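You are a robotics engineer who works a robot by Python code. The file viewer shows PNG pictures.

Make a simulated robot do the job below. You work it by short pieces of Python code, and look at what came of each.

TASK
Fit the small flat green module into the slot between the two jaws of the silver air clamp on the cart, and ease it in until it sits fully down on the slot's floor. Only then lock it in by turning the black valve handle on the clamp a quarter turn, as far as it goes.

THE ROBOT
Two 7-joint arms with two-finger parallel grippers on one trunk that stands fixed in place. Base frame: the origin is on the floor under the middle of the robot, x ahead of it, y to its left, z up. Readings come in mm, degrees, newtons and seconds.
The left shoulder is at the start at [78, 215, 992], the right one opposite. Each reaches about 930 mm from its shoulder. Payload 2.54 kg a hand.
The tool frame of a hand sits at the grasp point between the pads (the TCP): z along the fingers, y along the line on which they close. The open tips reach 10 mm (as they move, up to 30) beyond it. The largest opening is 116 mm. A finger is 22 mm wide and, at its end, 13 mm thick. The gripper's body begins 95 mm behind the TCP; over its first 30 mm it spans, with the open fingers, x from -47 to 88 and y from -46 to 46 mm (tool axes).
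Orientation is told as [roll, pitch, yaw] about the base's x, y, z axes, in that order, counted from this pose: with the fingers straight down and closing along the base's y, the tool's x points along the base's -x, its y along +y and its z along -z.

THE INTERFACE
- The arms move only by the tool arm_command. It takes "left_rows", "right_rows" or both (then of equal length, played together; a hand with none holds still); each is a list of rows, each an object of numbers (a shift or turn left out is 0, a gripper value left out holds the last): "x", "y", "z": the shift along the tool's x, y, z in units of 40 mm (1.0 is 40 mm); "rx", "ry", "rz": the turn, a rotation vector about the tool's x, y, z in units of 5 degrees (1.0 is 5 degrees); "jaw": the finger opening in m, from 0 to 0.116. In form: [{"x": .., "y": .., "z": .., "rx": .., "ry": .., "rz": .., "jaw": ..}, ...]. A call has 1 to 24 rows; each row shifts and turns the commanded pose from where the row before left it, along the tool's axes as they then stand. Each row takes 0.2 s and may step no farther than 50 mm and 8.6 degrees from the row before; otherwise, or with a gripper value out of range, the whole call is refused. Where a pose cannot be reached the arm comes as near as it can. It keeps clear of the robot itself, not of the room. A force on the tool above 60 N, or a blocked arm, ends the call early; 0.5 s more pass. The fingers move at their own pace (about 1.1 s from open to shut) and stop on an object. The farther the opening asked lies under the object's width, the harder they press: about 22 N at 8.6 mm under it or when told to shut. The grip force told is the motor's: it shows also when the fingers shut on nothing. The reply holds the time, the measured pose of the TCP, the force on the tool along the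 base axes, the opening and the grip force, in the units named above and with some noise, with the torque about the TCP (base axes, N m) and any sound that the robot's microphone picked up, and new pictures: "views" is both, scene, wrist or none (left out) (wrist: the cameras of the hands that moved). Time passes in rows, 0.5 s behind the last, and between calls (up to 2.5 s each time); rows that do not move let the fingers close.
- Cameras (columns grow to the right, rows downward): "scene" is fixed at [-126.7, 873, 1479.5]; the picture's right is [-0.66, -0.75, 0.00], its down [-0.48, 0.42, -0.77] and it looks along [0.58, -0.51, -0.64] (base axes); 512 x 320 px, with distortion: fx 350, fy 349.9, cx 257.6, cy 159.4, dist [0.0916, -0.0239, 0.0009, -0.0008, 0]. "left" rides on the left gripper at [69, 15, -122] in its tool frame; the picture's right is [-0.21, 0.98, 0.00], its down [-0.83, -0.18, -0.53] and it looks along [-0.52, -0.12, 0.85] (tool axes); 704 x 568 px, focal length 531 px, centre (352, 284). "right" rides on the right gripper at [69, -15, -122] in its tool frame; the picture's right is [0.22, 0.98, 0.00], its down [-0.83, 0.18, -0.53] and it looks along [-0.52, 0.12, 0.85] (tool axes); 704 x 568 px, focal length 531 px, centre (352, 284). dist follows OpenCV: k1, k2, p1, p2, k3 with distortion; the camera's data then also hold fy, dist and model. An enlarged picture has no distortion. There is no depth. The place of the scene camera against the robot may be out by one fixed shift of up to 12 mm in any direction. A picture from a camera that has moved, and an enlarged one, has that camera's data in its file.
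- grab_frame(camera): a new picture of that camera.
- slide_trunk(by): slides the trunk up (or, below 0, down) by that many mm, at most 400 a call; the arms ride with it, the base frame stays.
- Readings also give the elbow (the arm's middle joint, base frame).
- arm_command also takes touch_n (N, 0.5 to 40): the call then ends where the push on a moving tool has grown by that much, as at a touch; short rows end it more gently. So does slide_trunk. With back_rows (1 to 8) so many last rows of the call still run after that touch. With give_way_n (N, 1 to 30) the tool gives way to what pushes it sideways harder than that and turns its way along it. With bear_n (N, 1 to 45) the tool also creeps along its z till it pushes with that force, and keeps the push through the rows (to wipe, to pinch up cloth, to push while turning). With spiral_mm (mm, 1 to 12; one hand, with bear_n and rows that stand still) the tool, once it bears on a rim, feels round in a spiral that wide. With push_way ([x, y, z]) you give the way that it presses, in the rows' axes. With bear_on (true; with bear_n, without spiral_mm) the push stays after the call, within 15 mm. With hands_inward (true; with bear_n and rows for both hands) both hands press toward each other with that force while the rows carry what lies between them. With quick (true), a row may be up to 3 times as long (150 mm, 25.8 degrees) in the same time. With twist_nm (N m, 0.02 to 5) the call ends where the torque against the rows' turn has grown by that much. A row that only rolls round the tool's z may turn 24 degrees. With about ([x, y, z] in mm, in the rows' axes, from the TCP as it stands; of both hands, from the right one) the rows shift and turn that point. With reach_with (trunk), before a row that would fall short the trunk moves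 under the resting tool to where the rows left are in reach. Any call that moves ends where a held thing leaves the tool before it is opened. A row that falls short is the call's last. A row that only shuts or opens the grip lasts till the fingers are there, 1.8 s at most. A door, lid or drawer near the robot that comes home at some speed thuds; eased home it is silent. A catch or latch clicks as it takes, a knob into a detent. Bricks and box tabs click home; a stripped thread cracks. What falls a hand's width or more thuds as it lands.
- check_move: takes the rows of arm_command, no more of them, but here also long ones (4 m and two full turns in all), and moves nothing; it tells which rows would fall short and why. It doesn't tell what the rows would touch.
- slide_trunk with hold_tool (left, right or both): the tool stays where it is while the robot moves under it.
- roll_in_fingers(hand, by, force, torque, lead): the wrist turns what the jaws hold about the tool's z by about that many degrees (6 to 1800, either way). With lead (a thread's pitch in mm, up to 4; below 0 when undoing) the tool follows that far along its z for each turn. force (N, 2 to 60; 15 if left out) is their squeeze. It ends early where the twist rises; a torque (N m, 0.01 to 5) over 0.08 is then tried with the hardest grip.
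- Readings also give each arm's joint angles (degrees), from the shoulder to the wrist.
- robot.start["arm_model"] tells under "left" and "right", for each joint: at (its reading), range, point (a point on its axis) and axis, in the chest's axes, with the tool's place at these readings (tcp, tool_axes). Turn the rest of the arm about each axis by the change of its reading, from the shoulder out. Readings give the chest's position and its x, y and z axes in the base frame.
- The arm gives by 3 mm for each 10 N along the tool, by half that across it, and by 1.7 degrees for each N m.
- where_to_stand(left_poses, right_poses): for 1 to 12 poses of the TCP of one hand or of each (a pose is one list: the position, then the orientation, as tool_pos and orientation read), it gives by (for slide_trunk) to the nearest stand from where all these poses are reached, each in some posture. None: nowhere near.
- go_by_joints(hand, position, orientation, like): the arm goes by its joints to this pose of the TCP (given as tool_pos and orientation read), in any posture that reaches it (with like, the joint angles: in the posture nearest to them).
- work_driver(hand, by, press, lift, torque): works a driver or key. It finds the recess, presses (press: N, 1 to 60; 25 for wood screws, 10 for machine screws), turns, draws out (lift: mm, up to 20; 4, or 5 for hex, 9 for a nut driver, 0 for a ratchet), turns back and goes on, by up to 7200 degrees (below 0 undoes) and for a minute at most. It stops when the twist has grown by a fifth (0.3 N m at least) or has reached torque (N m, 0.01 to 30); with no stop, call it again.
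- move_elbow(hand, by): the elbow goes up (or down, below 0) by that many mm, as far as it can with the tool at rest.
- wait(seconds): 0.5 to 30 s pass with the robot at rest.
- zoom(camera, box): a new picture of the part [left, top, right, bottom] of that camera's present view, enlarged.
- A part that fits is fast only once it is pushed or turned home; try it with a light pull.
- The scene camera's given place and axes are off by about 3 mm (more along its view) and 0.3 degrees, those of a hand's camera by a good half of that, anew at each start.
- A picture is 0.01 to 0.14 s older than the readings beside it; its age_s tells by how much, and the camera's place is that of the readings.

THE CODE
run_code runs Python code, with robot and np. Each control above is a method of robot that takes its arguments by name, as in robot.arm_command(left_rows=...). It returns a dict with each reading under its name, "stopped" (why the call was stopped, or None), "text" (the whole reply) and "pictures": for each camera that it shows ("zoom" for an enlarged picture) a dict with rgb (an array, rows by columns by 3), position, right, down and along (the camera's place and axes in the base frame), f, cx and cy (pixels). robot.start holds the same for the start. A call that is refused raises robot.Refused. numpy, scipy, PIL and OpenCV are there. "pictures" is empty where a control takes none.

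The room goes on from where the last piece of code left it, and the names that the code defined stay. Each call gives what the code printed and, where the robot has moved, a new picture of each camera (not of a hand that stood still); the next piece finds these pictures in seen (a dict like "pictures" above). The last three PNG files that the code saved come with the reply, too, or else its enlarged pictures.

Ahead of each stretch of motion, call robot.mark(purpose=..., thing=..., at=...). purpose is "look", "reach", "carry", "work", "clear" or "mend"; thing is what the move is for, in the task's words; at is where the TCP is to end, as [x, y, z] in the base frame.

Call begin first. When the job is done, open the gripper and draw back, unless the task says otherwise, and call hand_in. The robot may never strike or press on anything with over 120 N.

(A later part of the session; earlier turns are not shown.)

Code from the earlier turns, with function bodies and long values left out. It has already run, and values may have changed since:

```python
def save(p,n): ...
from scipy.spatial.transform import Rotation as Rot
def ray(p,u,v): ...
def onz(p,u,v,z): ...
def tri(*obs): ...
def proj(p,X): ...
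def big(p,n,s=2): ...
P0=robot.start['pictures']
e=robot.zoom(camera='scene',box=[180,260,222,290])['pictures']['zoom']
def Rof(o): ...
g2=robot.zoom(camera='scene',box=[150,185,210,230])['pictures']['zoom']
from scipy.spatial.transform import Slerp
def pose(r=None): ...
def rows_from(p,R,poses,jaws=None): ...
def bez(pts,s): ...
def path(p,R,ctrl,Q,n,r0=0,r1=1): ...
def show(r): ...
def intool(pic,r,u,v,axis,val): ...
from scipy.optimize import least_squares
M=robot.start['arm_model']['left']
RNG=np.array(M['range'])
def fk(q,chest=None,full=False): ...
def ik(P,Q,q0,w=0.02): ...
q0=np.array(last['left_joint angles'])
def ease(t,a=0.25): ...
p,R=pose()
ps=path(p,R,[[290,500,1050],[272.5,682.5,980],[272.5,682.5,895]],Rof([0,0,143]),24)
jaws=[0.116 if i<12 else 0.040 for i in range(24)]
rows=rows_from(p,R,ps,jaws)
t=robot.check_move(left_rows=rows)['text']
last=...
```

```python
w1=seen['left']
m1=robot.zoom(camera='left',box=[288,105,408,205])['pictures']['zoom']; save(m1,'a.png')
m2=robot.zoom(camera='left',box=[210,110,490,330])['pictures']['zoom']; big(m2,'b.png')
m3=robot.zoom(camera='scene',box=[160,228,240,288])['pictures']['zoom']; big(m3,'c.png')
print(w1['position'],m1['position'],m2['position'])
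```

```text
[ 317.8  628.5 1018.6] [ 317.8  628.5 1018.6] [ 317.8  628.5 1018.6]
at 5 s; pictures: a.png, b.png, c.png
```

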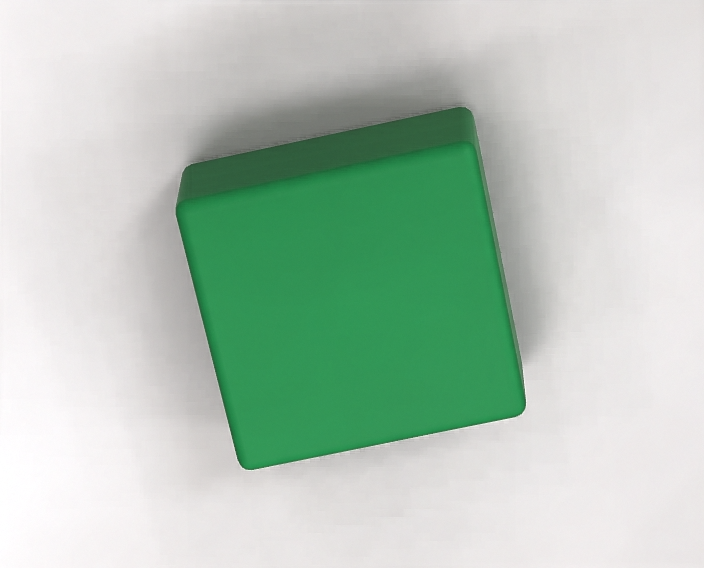

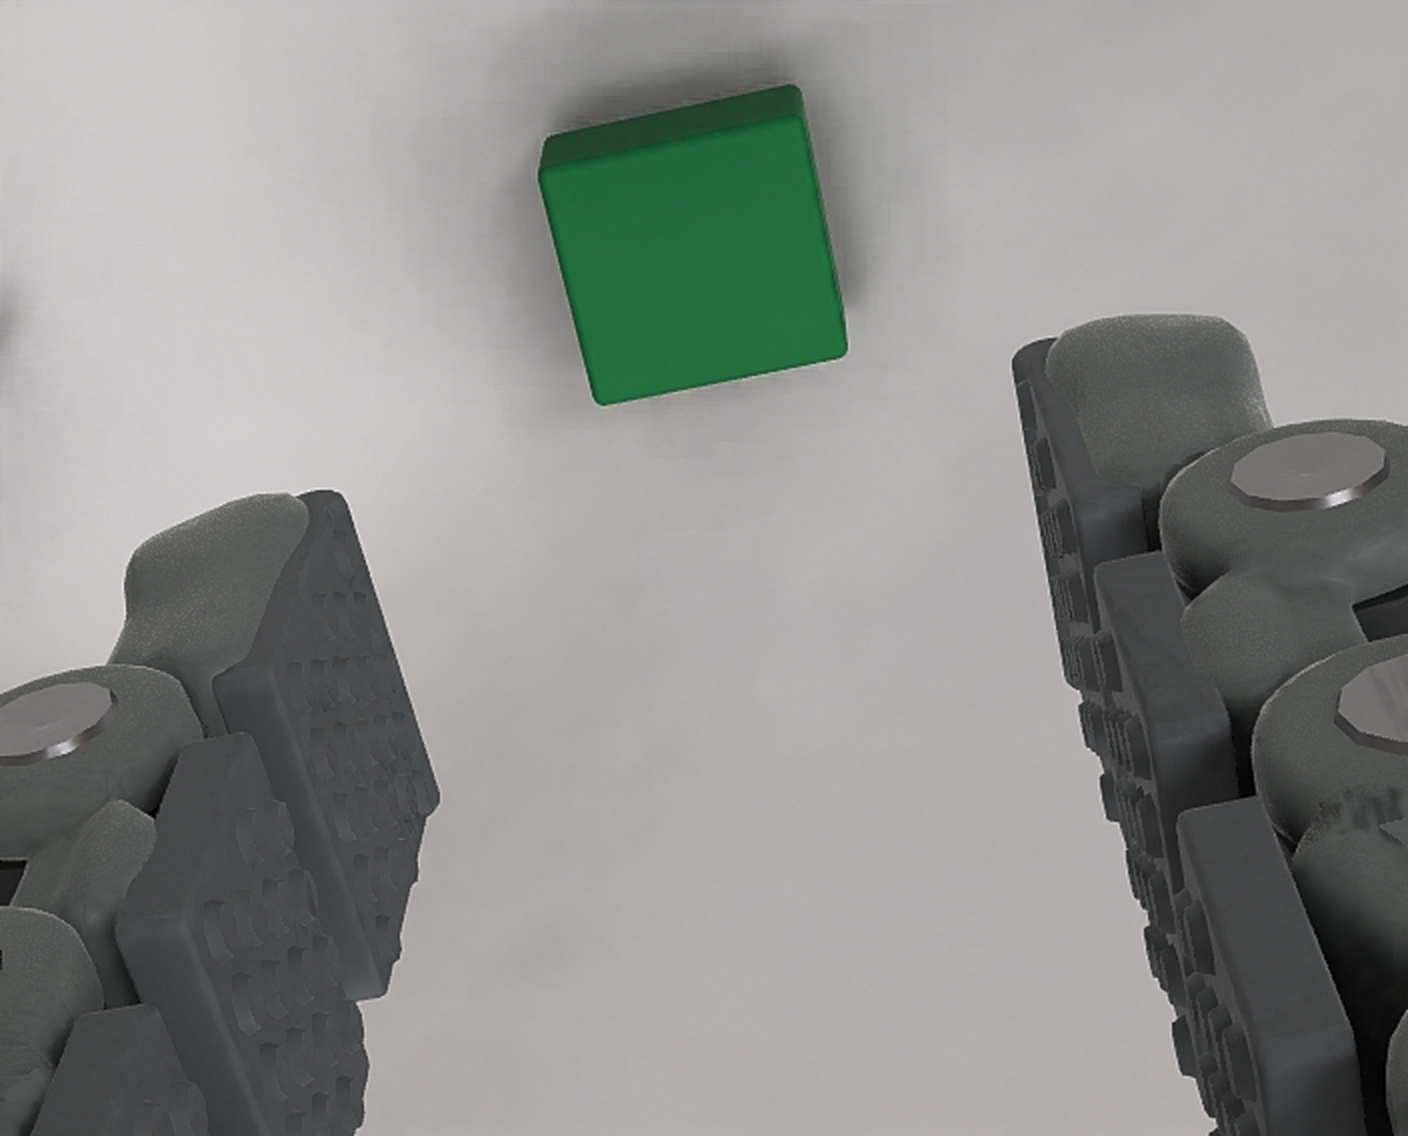

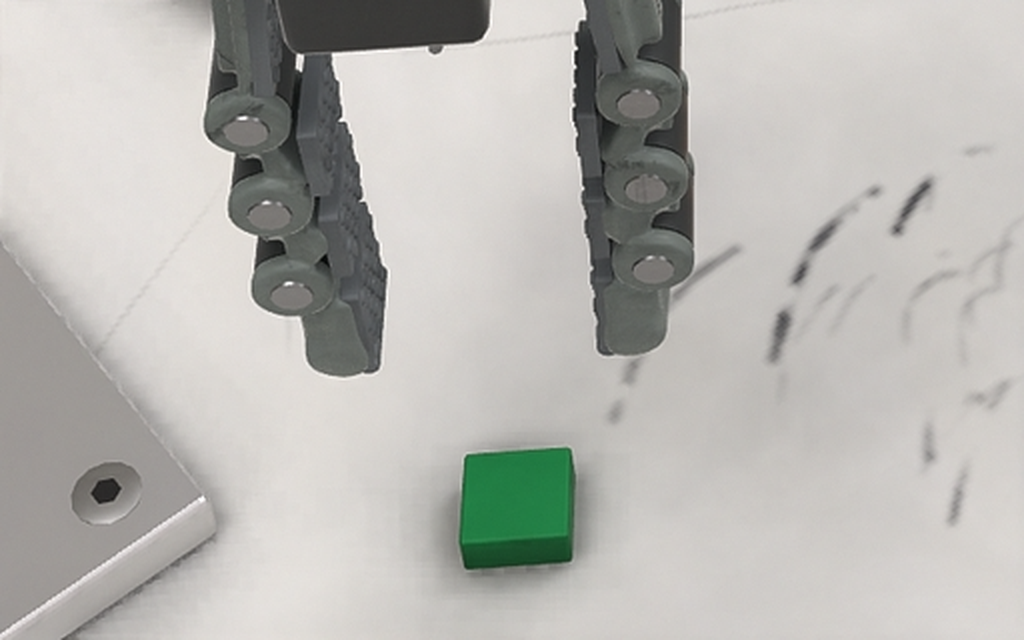

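```python
C=[]
for pw,pe in [((174,203),(393,228)),((476,140),(608,211)),((527,414),(600,391)),((241,471),(383,407))]:
    X,er=tri((m1,*pw),(e,pe[0]/2,pe[1]/2));C.append(X);print(X,er)
C=np.array(C);print(C.mean(0))
for z in (C[:,2].mean(),):
    W=np.array([onz(m1,*pw,z) for pw in [(174,203),(476,140),(527,414),(241,471)]])
    print(W,W.mean(0),[(round(np.linalg.norm(W[i]-W[i-1]),2),round(np.degrees(np.arctan2(*(W[i]-W[i-1])[1::-1])),1)) for i in range(4)])
print('screw',tri((w1,154,190),(m3,106/2,491/2)))
p,R=pose()
for pw,ps_ in [((340,490),(386,268)),((441,805),(379,372))]:
    X,er=tri((m2,pw[0]/2,pw[1]/2),(m3,ps_[0]/2,ps_[1]/2));print(R.T@(X-p),er, intool(m2,last,pw[0]/2,pw[1]/2,1,-20.5))
X,er=tri((m2,1068/2,686/2),(m3,598/2,353/2));print(R.T@(X-p),er)
for z in (6,8,10,12,14):
    print(z,[intool(m2,last,u/2,v/2,2,z)[:2] for u,v in [(340,490),(441,805),(1012,352),(1068,686)]])
print('mark',tri((w1,382,87),(m3,616/2,410/2)))
```

```text
[286.23 686.29 808.96] [0.81, 0.81]
[273.25 669.14 809.24] [0.71, 0.71]
[257.16 681.48 809.44] [0.79, 0.79]
[270.02 698.43 809.37] [0.92, 0.92]
[271.67 683.83 809.25]
[[286.73 686.88 809.25]
 [273.62 669.75 809.25]
 [257.51 682.21 809.25]
 [270.5  699.24 809.25]] [272.09 684.52 809.25] [(np.float64(20.4), np.float64(-37.3)), (np.float64(21.58), np.float64(-127.4)), (np.float64(20.37), np.float64(142.3)), (np.float64(21.43), np.float64(52.7))]
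screw (array([324.61, 745.07, 812.79]), [0.92, 0.92])
[ 11.23 -20.67  25.35] [0.76, 0.76] [ 12.75 -20.5   21.47]
[-11.44 -20.65  25.93] [0.89, 0.89] [ -9.1  -20.5   21.56]
[-11.24  20.02  25.49] [0.85, 0.85]
6 [array([ 18.88, -16.71]), array([ -0.58, -16.69]), array([18.81, 18.63]), array([-0.67, 18.59])]
8 [array([ 18.09, -17.2 ]), array([ -1.67, -17.18]), array([18.02, 18.69]), array([-1.76, 18.65])]
10 [array([ 17.29, -17.69]), array([ -2.77, -17.67]), array([17.22, 18.75]), array([-2.86, 18.71])]
12 [array([ 16.5 , -18.18]), array([ -3.86, -18.16]), array([16.43, 18.81]), array([-3.95, 18.77])]
14 [array([ 15.71, -18.67]), array([ -4.96, -18.65]), array([15.64, 18.87]), array([-5.05, 18.83])]
mark (array([279.03, 655.04, 801.18]), [0.81, 0.81])
at 5 s; pictures: none, as the robot has not moved
```

```python
p,R=pose()
tg=[271.9,684.3,829.0]
ps=path(p,R,[[271.9,684.3,860],tg],Rof([0,0,142.6]),8)
robot.mark(purpose='reach',thing='small flat green module',at=tg)
last=r2=robot.arm_command(left_rows=rows_from(p,R,ps,[0.032]*8),views='both');show(last)
n1=robot.zoom(camera='left',box=[220,130,470,330])['pictures']['zoom']; big(n1,'b.png')
n2=robot.zoom(camera='scene',box=[170,248,234,296])['pictures']['zoom']; big(n2,'c.png')
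```

```text
time_s: 7.2
left_tool_pos: [274.5, 684.0, 828.7]
left_orientation: [0.0, 0.0, 142.6]
left_contact_force: [-0.5, -0.1, -0.3]
left_wrist_torque: [0.02, -0.01, 0.01]
left_finger_gap: 32.4
left_grasp_force: 0.1
left_joint angles: [28.8, 125.0, -55.2, 90.7, -58.2, 71.3, -66.5]
left_elbow: [-0.6, 511.9, 1159.8]
left joints allow a turn about the tool's z of: [110.0, -280.0]
trunk travel left (down, up): [-229.0, 60.0]
chest position: [48.7, 0.5, 992.9]
at 7 s; pictures: scene, left, b.png, c.png
```

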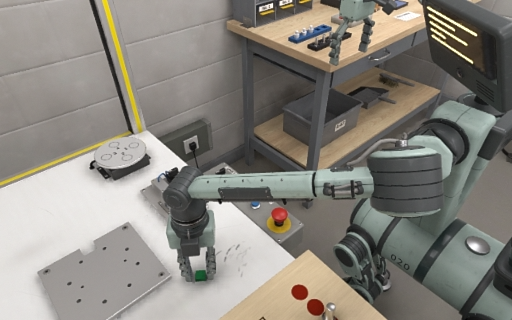

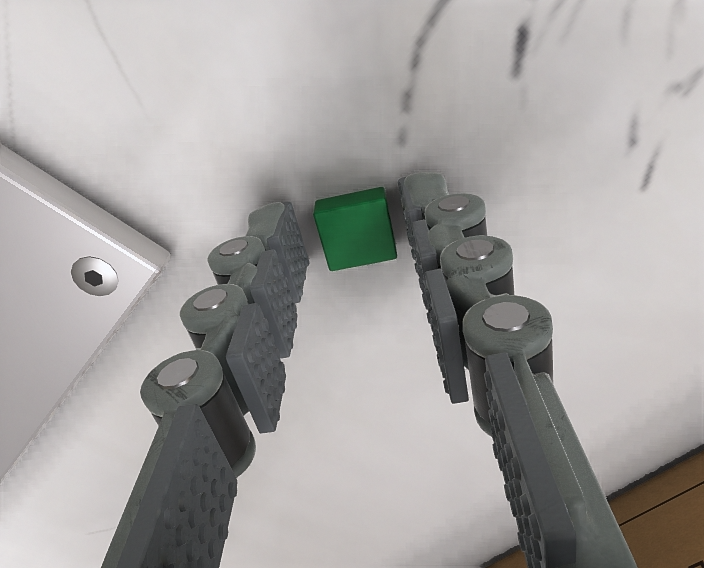

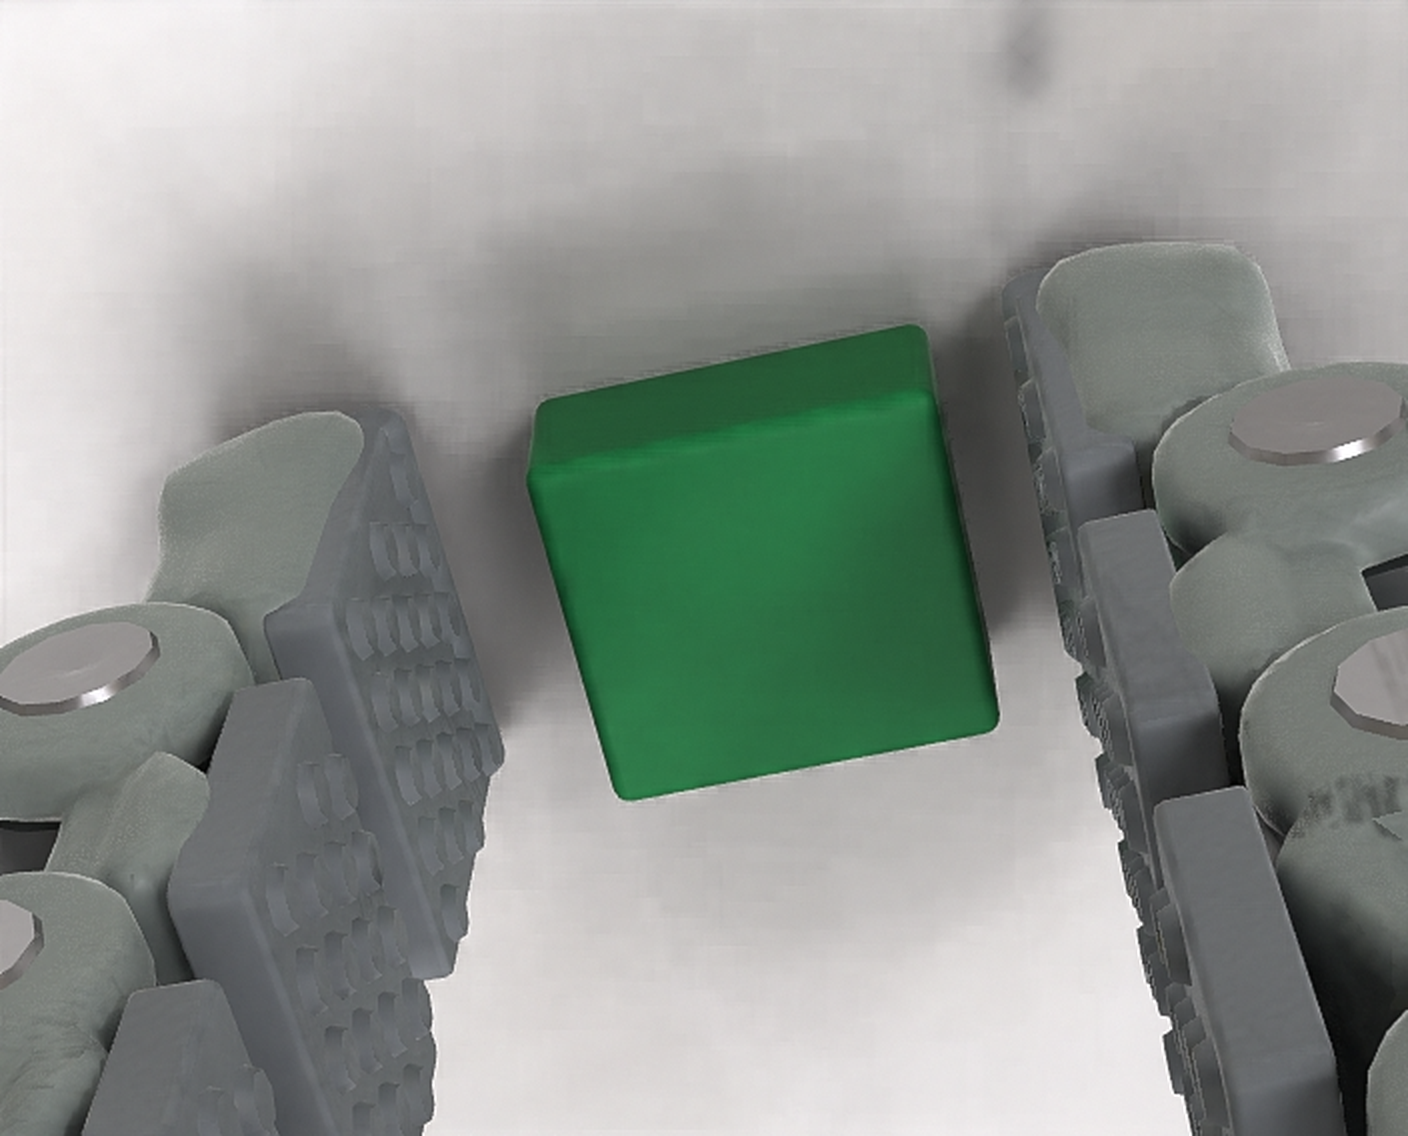

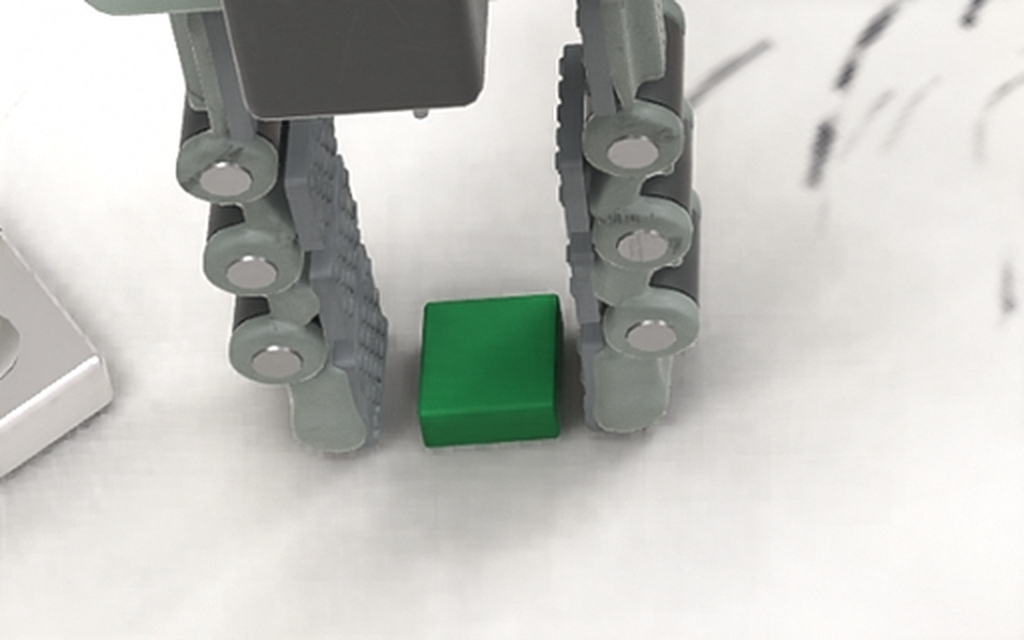

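```python
p,R=pose()
for pw,pn in [((174,203),(524,470)),((476,140),(936,388)),((527,414),(1002,731)),((241,471),(618,803))]:
    X,er=tri((m1,*pw),(n1,pn[0]/2,pn[1]/2));print(X,er,R.T@(onz(n1,pn[0]/2,pn[1]/2,809.3)-p))
X,er=tri((n1,506/2,764/2),(n2,380/2,445/2));print('tip',X,R.T@(X-p),er)
CMD=[np.array([273.6,684.7,827.9]),Rof([0,0,142.4])]
def go(ps,jaws=None,**kw):
    global last,CMD
    last=robot.arm_command(left_rows=rows_from(*CMD,ps,jaws),**kw)
    CMD=[np.array(ps[-1][0],float),ps[-1][1]] if not last['stopped'] else list(pose())
    show(last);print('stopped:',last['stopped'])
    return last
tg=CMD[0]+np.array([-1.8,0.3,0])
robot.mark(purpose='reach',thing='small flat green module',at=tg.tolist())
r3=go([(tg,CMD[1])]*2,[0.028,0.010],views='both')
n3=robot.zoom(camera='left',box=[220,130,470,330])['pictures']['zoom']; big(n3,'b.png')
n4=robot.zoom(camera='scene',box=[170,248,234,296])['pictures']['zoom']; big(n4,'c.png')
```

```text
[286.74 686.57 810.09] [0.14, 0.14] [ 7.79 -9.48 19.4 ]
[274.03 669.26 811.39] [0.08, 0.08] [ 7.68 12.02 19.4 ]
[257.95 681.72 810.93] [0.07, 0.07] [-12.7   11.89  19.4 ]
[270.64 698.84 810.22] [0.12, 0.12] [-12.64  -9.49  19.4 ]
tip [273.81 704.01 802.3 ] [-12.71 -15.48  26.4 ] [0.88, 0.88]
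time_s: 7.9
left_tool_pos: [273.1, 684.8, 828.2]
left_orientation: [-0.1, 0.0, 142.0]
left_contact_force: [0.3, 0.5, 1.0]
left_wrist_torque: [0.0, -0.01, -0.02]
left_finger_gap: 21.7
left_grasp_force: 21.5
left_joint angles: [29.1, 125.1, -55.6, 90.9, -58.2, 71.1, -67.1]
left_elbow: [-4.9, 512.7, 1161.8]
left joints allow a turn about the tool's z of: [110.0, -280.0]
trunk travel left (down, up): [-229.0, 60.0]
chest position: [48.7, 0.5, 992.9]
stopped: None
at 8 s; pictures: scene, left, b.png, c.png
```

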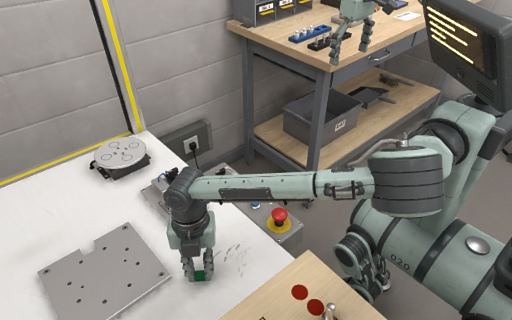

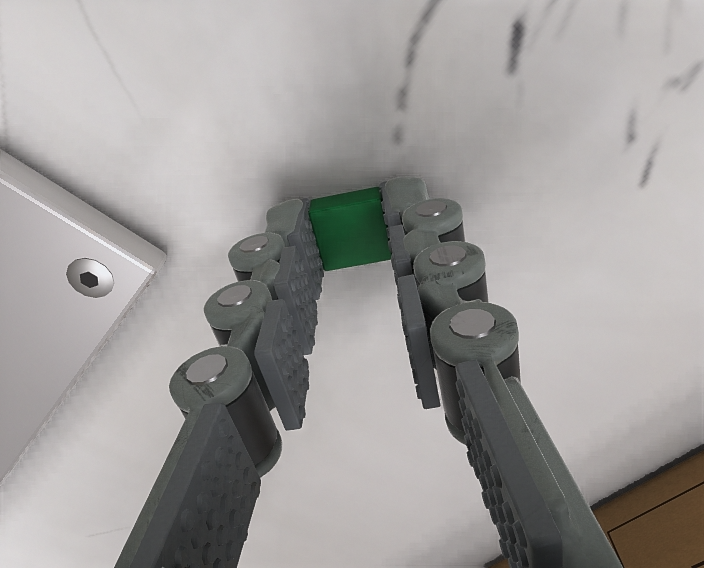

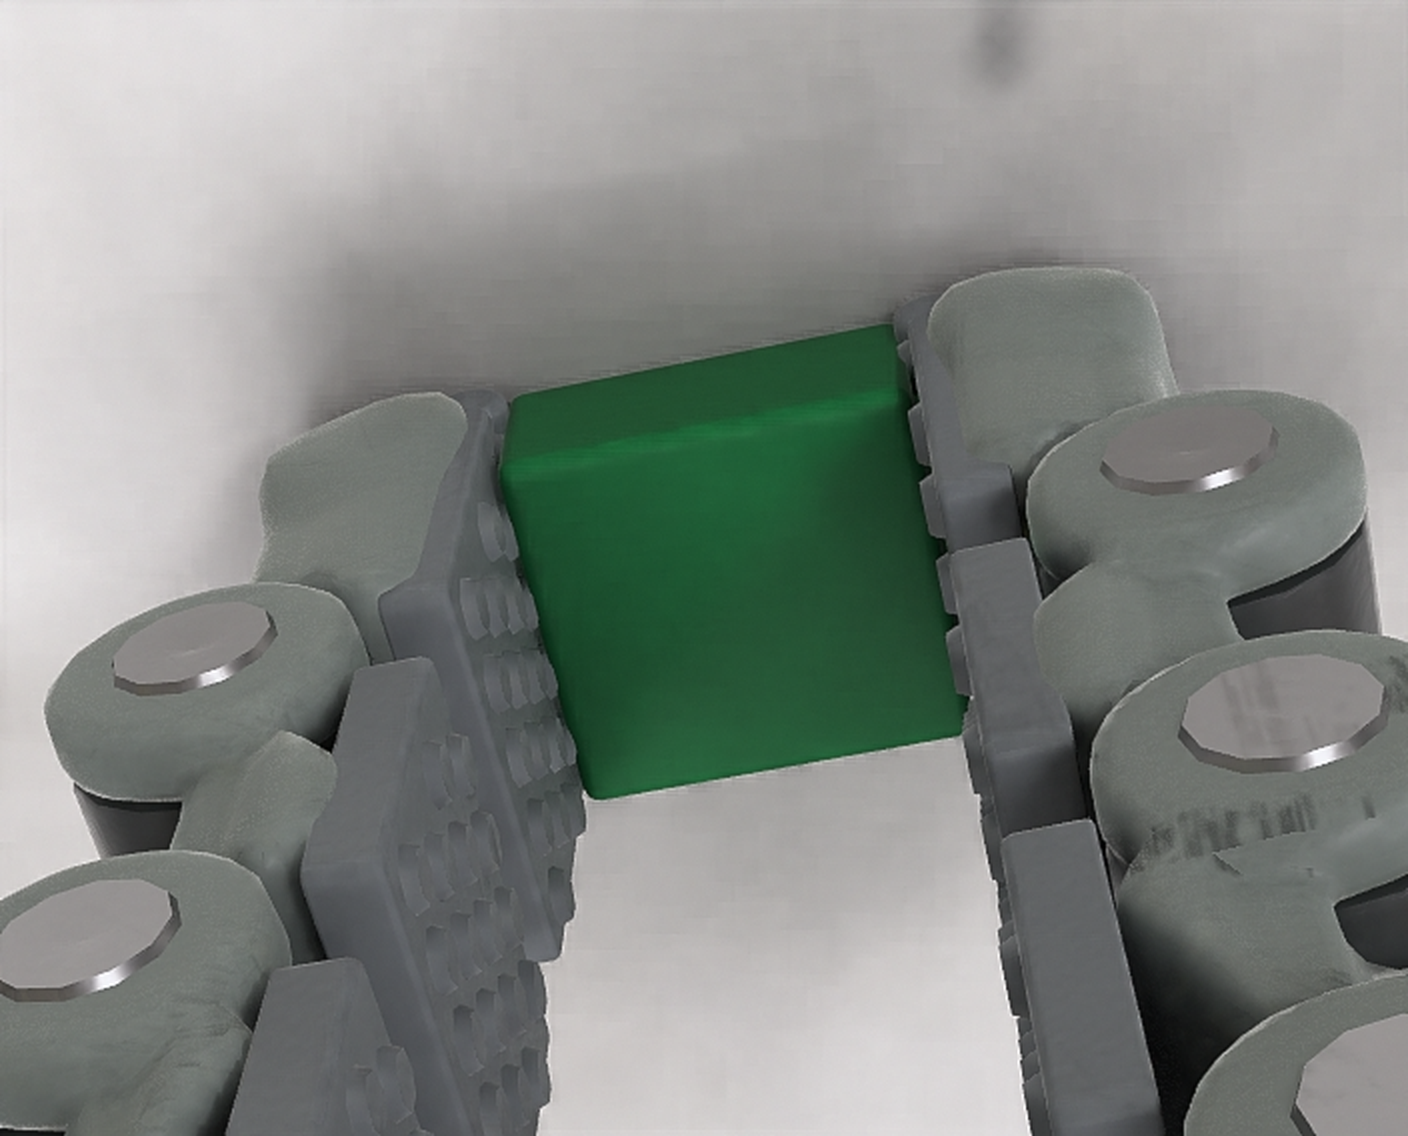

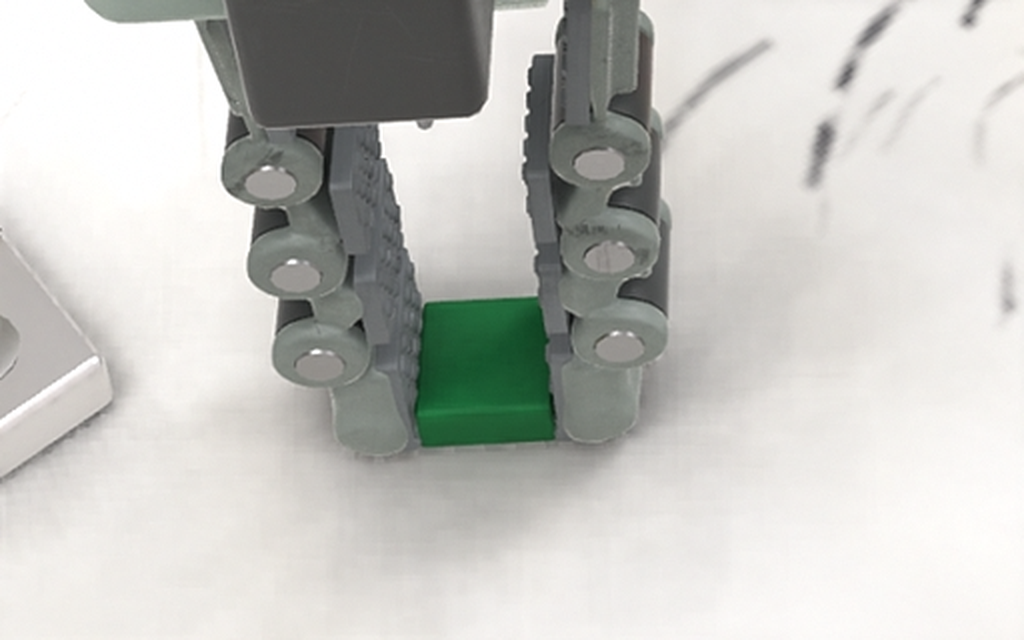

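```python
tg=[461,616,878]
ps=path(*CMD,[[272,685,915],[420,630,910],tg],Rof([0,0,180]),14,r0=0.15,r1=0.95)
t=robot.check_move(left_rows=rows_from(*CMD,ps))['text'];print(t)
if t.startswith('every'):
    robot.mark(purpose='carry',thing='small flat green module',at=tg)
    r4=go(ps,views='both')
    k1=robot.zoom(camera='left',box=[200,60,500,310])['pictures']['zoom']; big(k1,'b.png')
    k2=robot.zoom(camera='scene',box=[135,165,215,230])['pictures']['zoom']; big(k2,'c.png')
```

```text
every row is in reach
time_s: 11.2
left_tool_pos: [461.2, 616.6, 880.2]
left_orientation: [0.2, 0.1, 179.7]
left_contact_force: [-0.5, 0.8, 0.0]
left_wrist_torque: [0.01, 0.0, -0.01]
left_finger_gap: 21.7
left_grasp_force: 21.9
left_joint angles: [-14.8, 126.6, -11.0, 75.9, -47.2, 75.7, -18.7]
left_elbow: [150.2, 496.5, 1187.3]
left joints allow a turn about the tool's z of: [160.0, -210.0]
trunk travel left (down, up): [-229.0, 60.0]
chest position: [48.7, 0.5, 992.8]
stopped: None
at 11 s; pictures: scene, left, b.png, c.png
```

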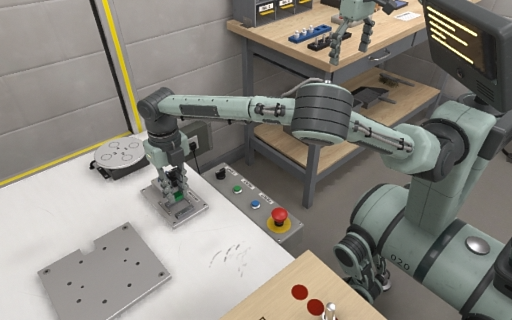

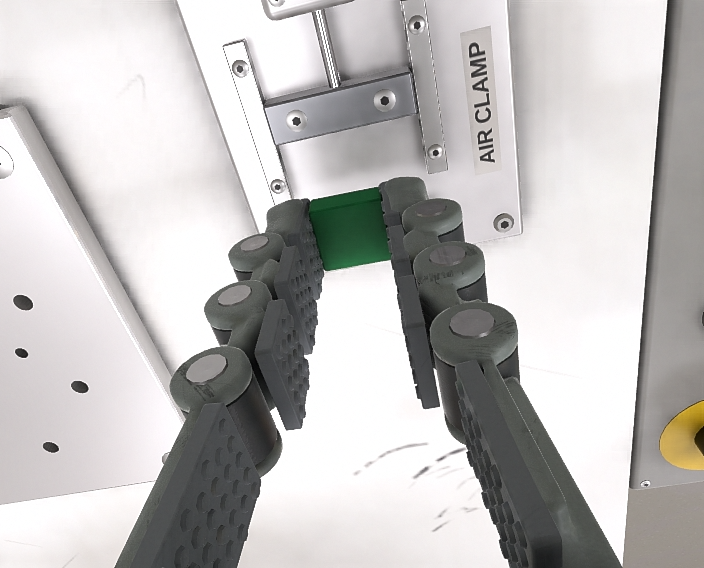

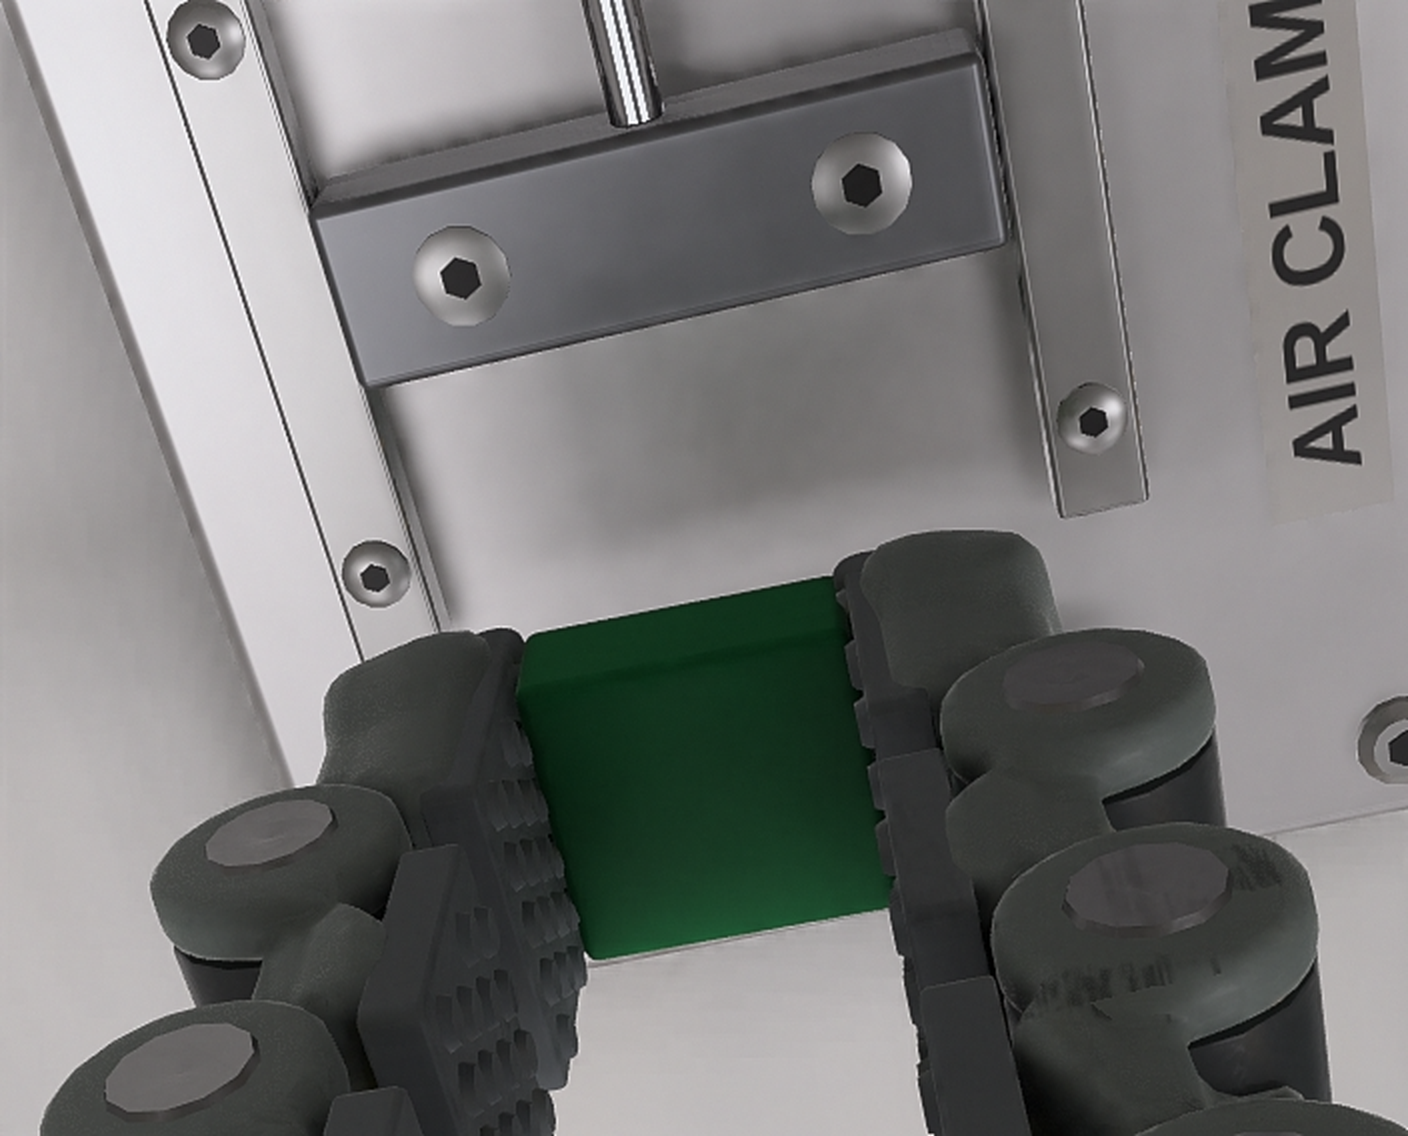

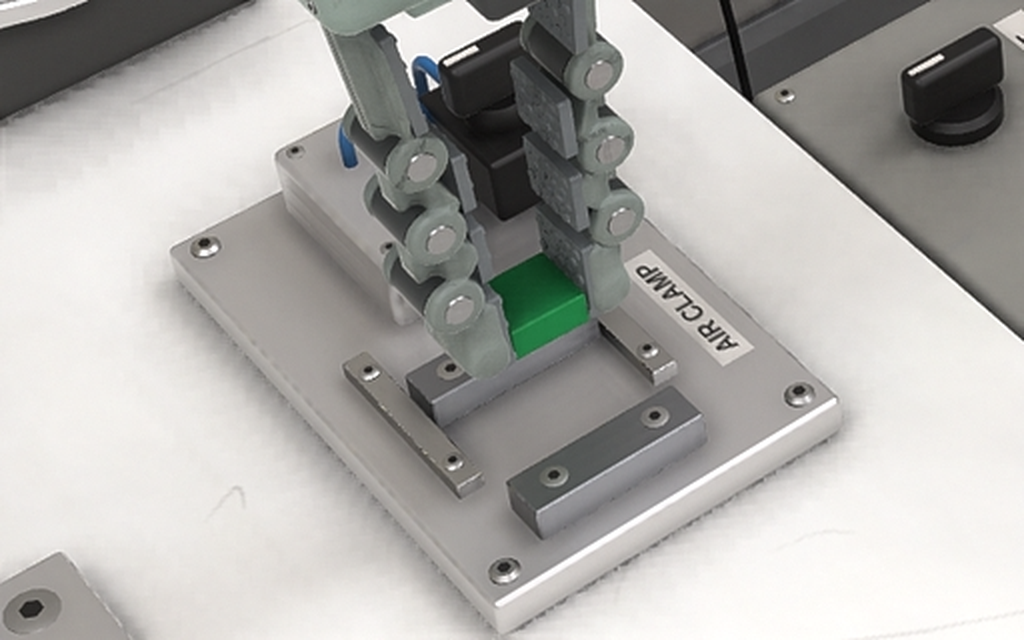

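```python
p,R=pose()
for n,pw,pg in [('mj scr1',(461,277),(354,247)),('mj scr2',(862,185),(498,168)),('rail scr a',(204,41),(236,251)),('rail scr b',(375,577),(358,380)),('rail scr c',(1094,423),(638,219)),
   ('mj c1',(364,389),(327,298)),('mj c2',(1006,243),(568,163)),('mj c3',(310,213),(289,256)),('mj c4',(982,53),(525,127)),('rail end in',(1061,518),(647,256)),('rail end out',(1149,499),(682,235)),('label',(1276,526),(749,245))]:
    X,er=tri((k1,pw[0]/2,pw[1]/2),(g2,pg[0]/2,pg[1]/2));print(n,X,er,'wrist',onz(k1,pw[0]/2,pw[1]/2,X[2]),'scene',onz(g2,pg[0]/2,pg[1]/2,X[2]))
for uv in [(435,410),(675,272),(718,315),(480,458)]: print('fixed',onz(g2,uv[0]/2,uv[1]/2,820.5))
for uv in [(442,630),(252,0),(1061,518),(975,0)]: print('rail inner',onz(k1,uv[0]/2,uv[1]/2,815))
for uv in [(512,692),(590,962),(890,907),(848,632)]: print('mod',intool(k1,last,uv[0]/2,uv[1]/2,2,18.6))
for z in (14,20,26):print('finger outer',intool(k1,last,325/2,700/2,2,z),intool(k1,last,1045/2,560/2,2,z))
```

```text
mj scr1 [485.95 629.77 822.69] [0.95, 0.95] wrist [485.57 628.89 822.69] scene [486.38 630.63 822.69]
mj scr2 [485.9  599.8  822.76] [0.97, 0.97] wrist [485.56 598.88 822.76] scene [486.14 600.75 822.76]
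rail scr a [504.86 644.16 816.6 ] [0.88, 0.88] wrist [504.47 643.36 816.6 ] scene [505.39 644.89 816.6 ]
rail scr b [462.8  643.91 817.02] [0.77, 0.77] wrist [462.5  643.2  817.02] scene [463.17 644.6  817.02]
rail scr c [462.87 585.43 817.55] [0.96, 0.96] wrist [462.56 584.51 817.55] scene [462.97 586.41 817.55]
mj c1 [479.22 639.42 821.64] [0.96, 0.96] wrist [478.83 638.54 821.64] scene [479.69 640.26 821.64]
mj c2 [479.2  589.79 822.18] [0.45, 0.45] wrist [479.05 589.35 822.18] scene [479.27 590.24 822.18]
mj c3 [492.6  639.36 821.73] [0.92, 0.92] wrist [492.22 638.52 821.73] scene [493.09 640.15 821.73]
mj c4 [492.67 589.92 821.7 ] [1.05, 1.05] wrist [492.33 588.92 821.7 ] scene [492.87 590.96 821.7 ]
rail end in [455.17 588.85 816.24] [0.83, 0.83] wrist [454.89 588.06 816.24] scene [455.26 589.69 816.24]
rail end out [455.2  581.54 816.46] [0.59, 0.59] wrist [455.01 580.97 816.46] scene [455.25 582.15 816.46]
label [448.91 571.47 812.02] [0.92, 0.92] wrist [448.62 570.56 812.02] scene [448.92 572.44 812.02]
fixed [445.09 639.36 820.5 ]
fixed [444.88 589.92 820.5 ]
fixed [431.06 589.96 820.5 ]
fixed [430.44 639.32 820.5 ]
rail inner [456.07 639.6  815.  ]
rail inner [506.15 639.43 815.  ]
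rail inner [454.4  587.97 815.  ]
rail inner [494.67 588.4  815.  ]
mod [  7.87 -10.23  18.6 ]
mod [-12.56 -10.21  18.6 ]
mod [-12.68  10.41  18.6 ]
mod [ 7.34 11.32 18.6 ]
finger outer [ 11.78 -20.72  14.  ] [11.34 23.75 14.  ]
finger outer [  9.3  -22.35  20.  ] [ 8.84 24.09 20.  ]
finger outer [  6.81 -23.98  26.  ] [ 6.34 24.43 26.  ]
at 11 s; pictures: none, as the robot has not moved
```

```python
tg=[460.2,613.6,847]
ps=path(*CMD,[[460.2,613.6,865],tg],Rof([0,0,180.1]),5)
robot.mark(purpose='carry',thing='small flat green module',at=[460.2,613.8,840])
r5=go(ps,views='wrist')
k3=robot.zoom(camera='left',box=[200,80,500,330])['pictures']['zoom']; big(k3,'b.png')
k4=robot.zoom(camera='scene',box=[150,185,210,230])['pictures']['zoom']; big(k4,'c.png')
```

```text
time_s: 12.4
left_tool_pos: [460.3, 613.8, 848.8]
left_orientation: [0.1, 0.0, -179.8]
left_contact_force: [0.4, -0.5, -0.5]
left_wrist_torque: [0.0, 0.02, 0.03]
left_finger_gap: 21.7
left_grasp_force: 22.0
left_joint angles: [-16.3, 125.1, -11.6, 78.2, -48.4, 72.0, -17.0]
left_elbow: [151.6, 503.4, 1178.4]
left joints allow a turn about the tool's z of: [160.0, -210.0]
trunk travel left (down, up): [-229.0, 60.0]
chest position: [48.7, 0.6, 992.8]
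stopped: None
at 12 s; pictures: scene, left, b.png, c.png
```

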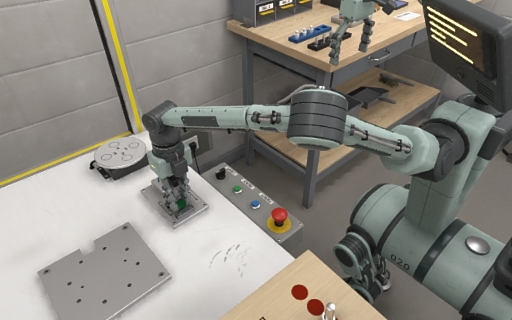

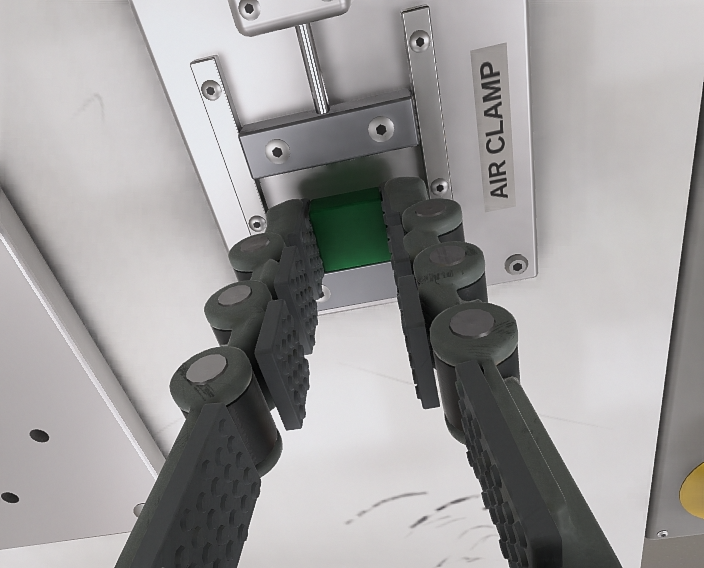

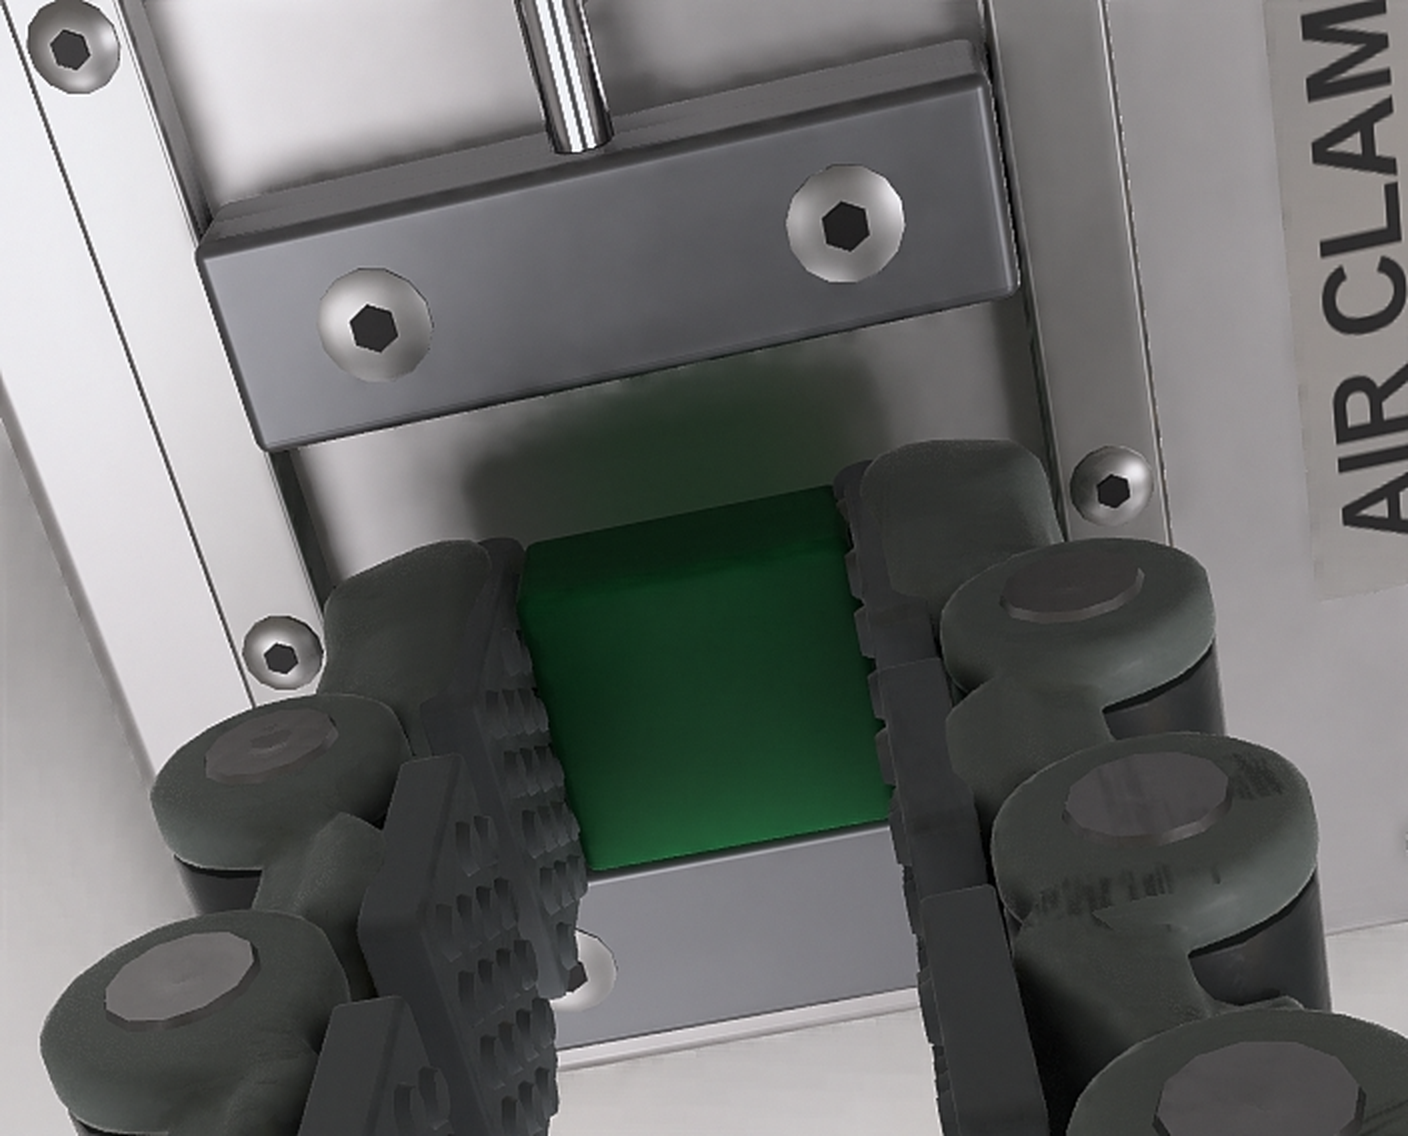

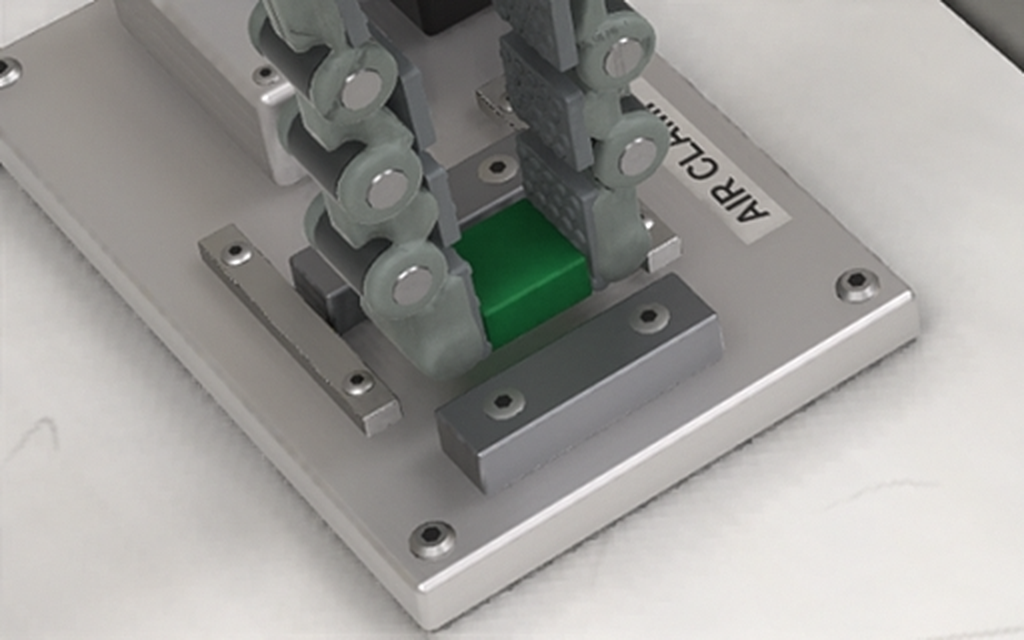

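```python
for uv in [(325,605),(280,470),(1060,520),(1030,330)]: print('rail inner',intool(k3,last,uv[0]/2,uv[1]/2,2,848.8-816))
for uv in [(592,878),(888,826),(268,452),(1018,292)]: print('jaw',onz(k3,uv[0]/2,uv[1]/2,822))
robot.mark(purpose='carry',thing='small flat green module',at=[460.2,613.8,840])
zs=[845,843,841.5,840.3,839.5,838.8,838.1,837.4,836.7,836,835.3]
r6=go([(np.array([460.2,613.6,z]),CMD[1]) for z in zs],views='wrist',touch_n=5)
k5=robot.zoom(camera='left',box=[200,80,500,330])['pictures']['zoom']; big(k5,'b.png')
k6=robot.zoom(camera='scene',box=[150,185,210,230])['pictures']['zoom']; big(k6,'c.png')
```

```text
rail inner [  5.66 -25.21  32.8 ]
rail inner [ 15.88 -25.21  32.8 ]
rail inner [ 0.97 25.95 32.8 ]
rail inner [14.64 25.88 32.8 ]
jaw [443.71 624.88 822.  ]
jaw [443.46 603.28 822.  ]
jaw [479.54 637.78 822.  ]
jaw [479.71 588.68 822.  ]
time_s: 15.5
left_tool_pos: [459.0, 613.4, 839.5]
left_orientation: [0.1, 0.0, -179.8]
left_contact_force: [-0.1, 0.7, 0.0]
left_wrist_torque: [0.04, 0.01, 0.0]
left_finger_gap: 21.7
left_grasp_force: 21.6
left_joint angles: [-16.6, 124.6, -11.9, 78.9, -48.9, 70.8, -16.6]
left_elbow: [153.7, 503.5, 1174.5]
left joints allow a turn about the tool's z of: [160.0, -210.0]
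trunk travel left (down, up): [-229.0, 60.0]
chest position: [48.7, 0.5, 992.8]
stopped in row 11 (left hand): the force on the tool changed by as much as was asked; the commanded pose now lies on the row's line, as far along as the tool got
stopped: stopped in row 11 (left hand): the force on the tool changed by as much as was asked; the commanded pose now lies on the row's line, as far along as the tool got
at 15 s; pictures: scene, left, b.png, c.png
```

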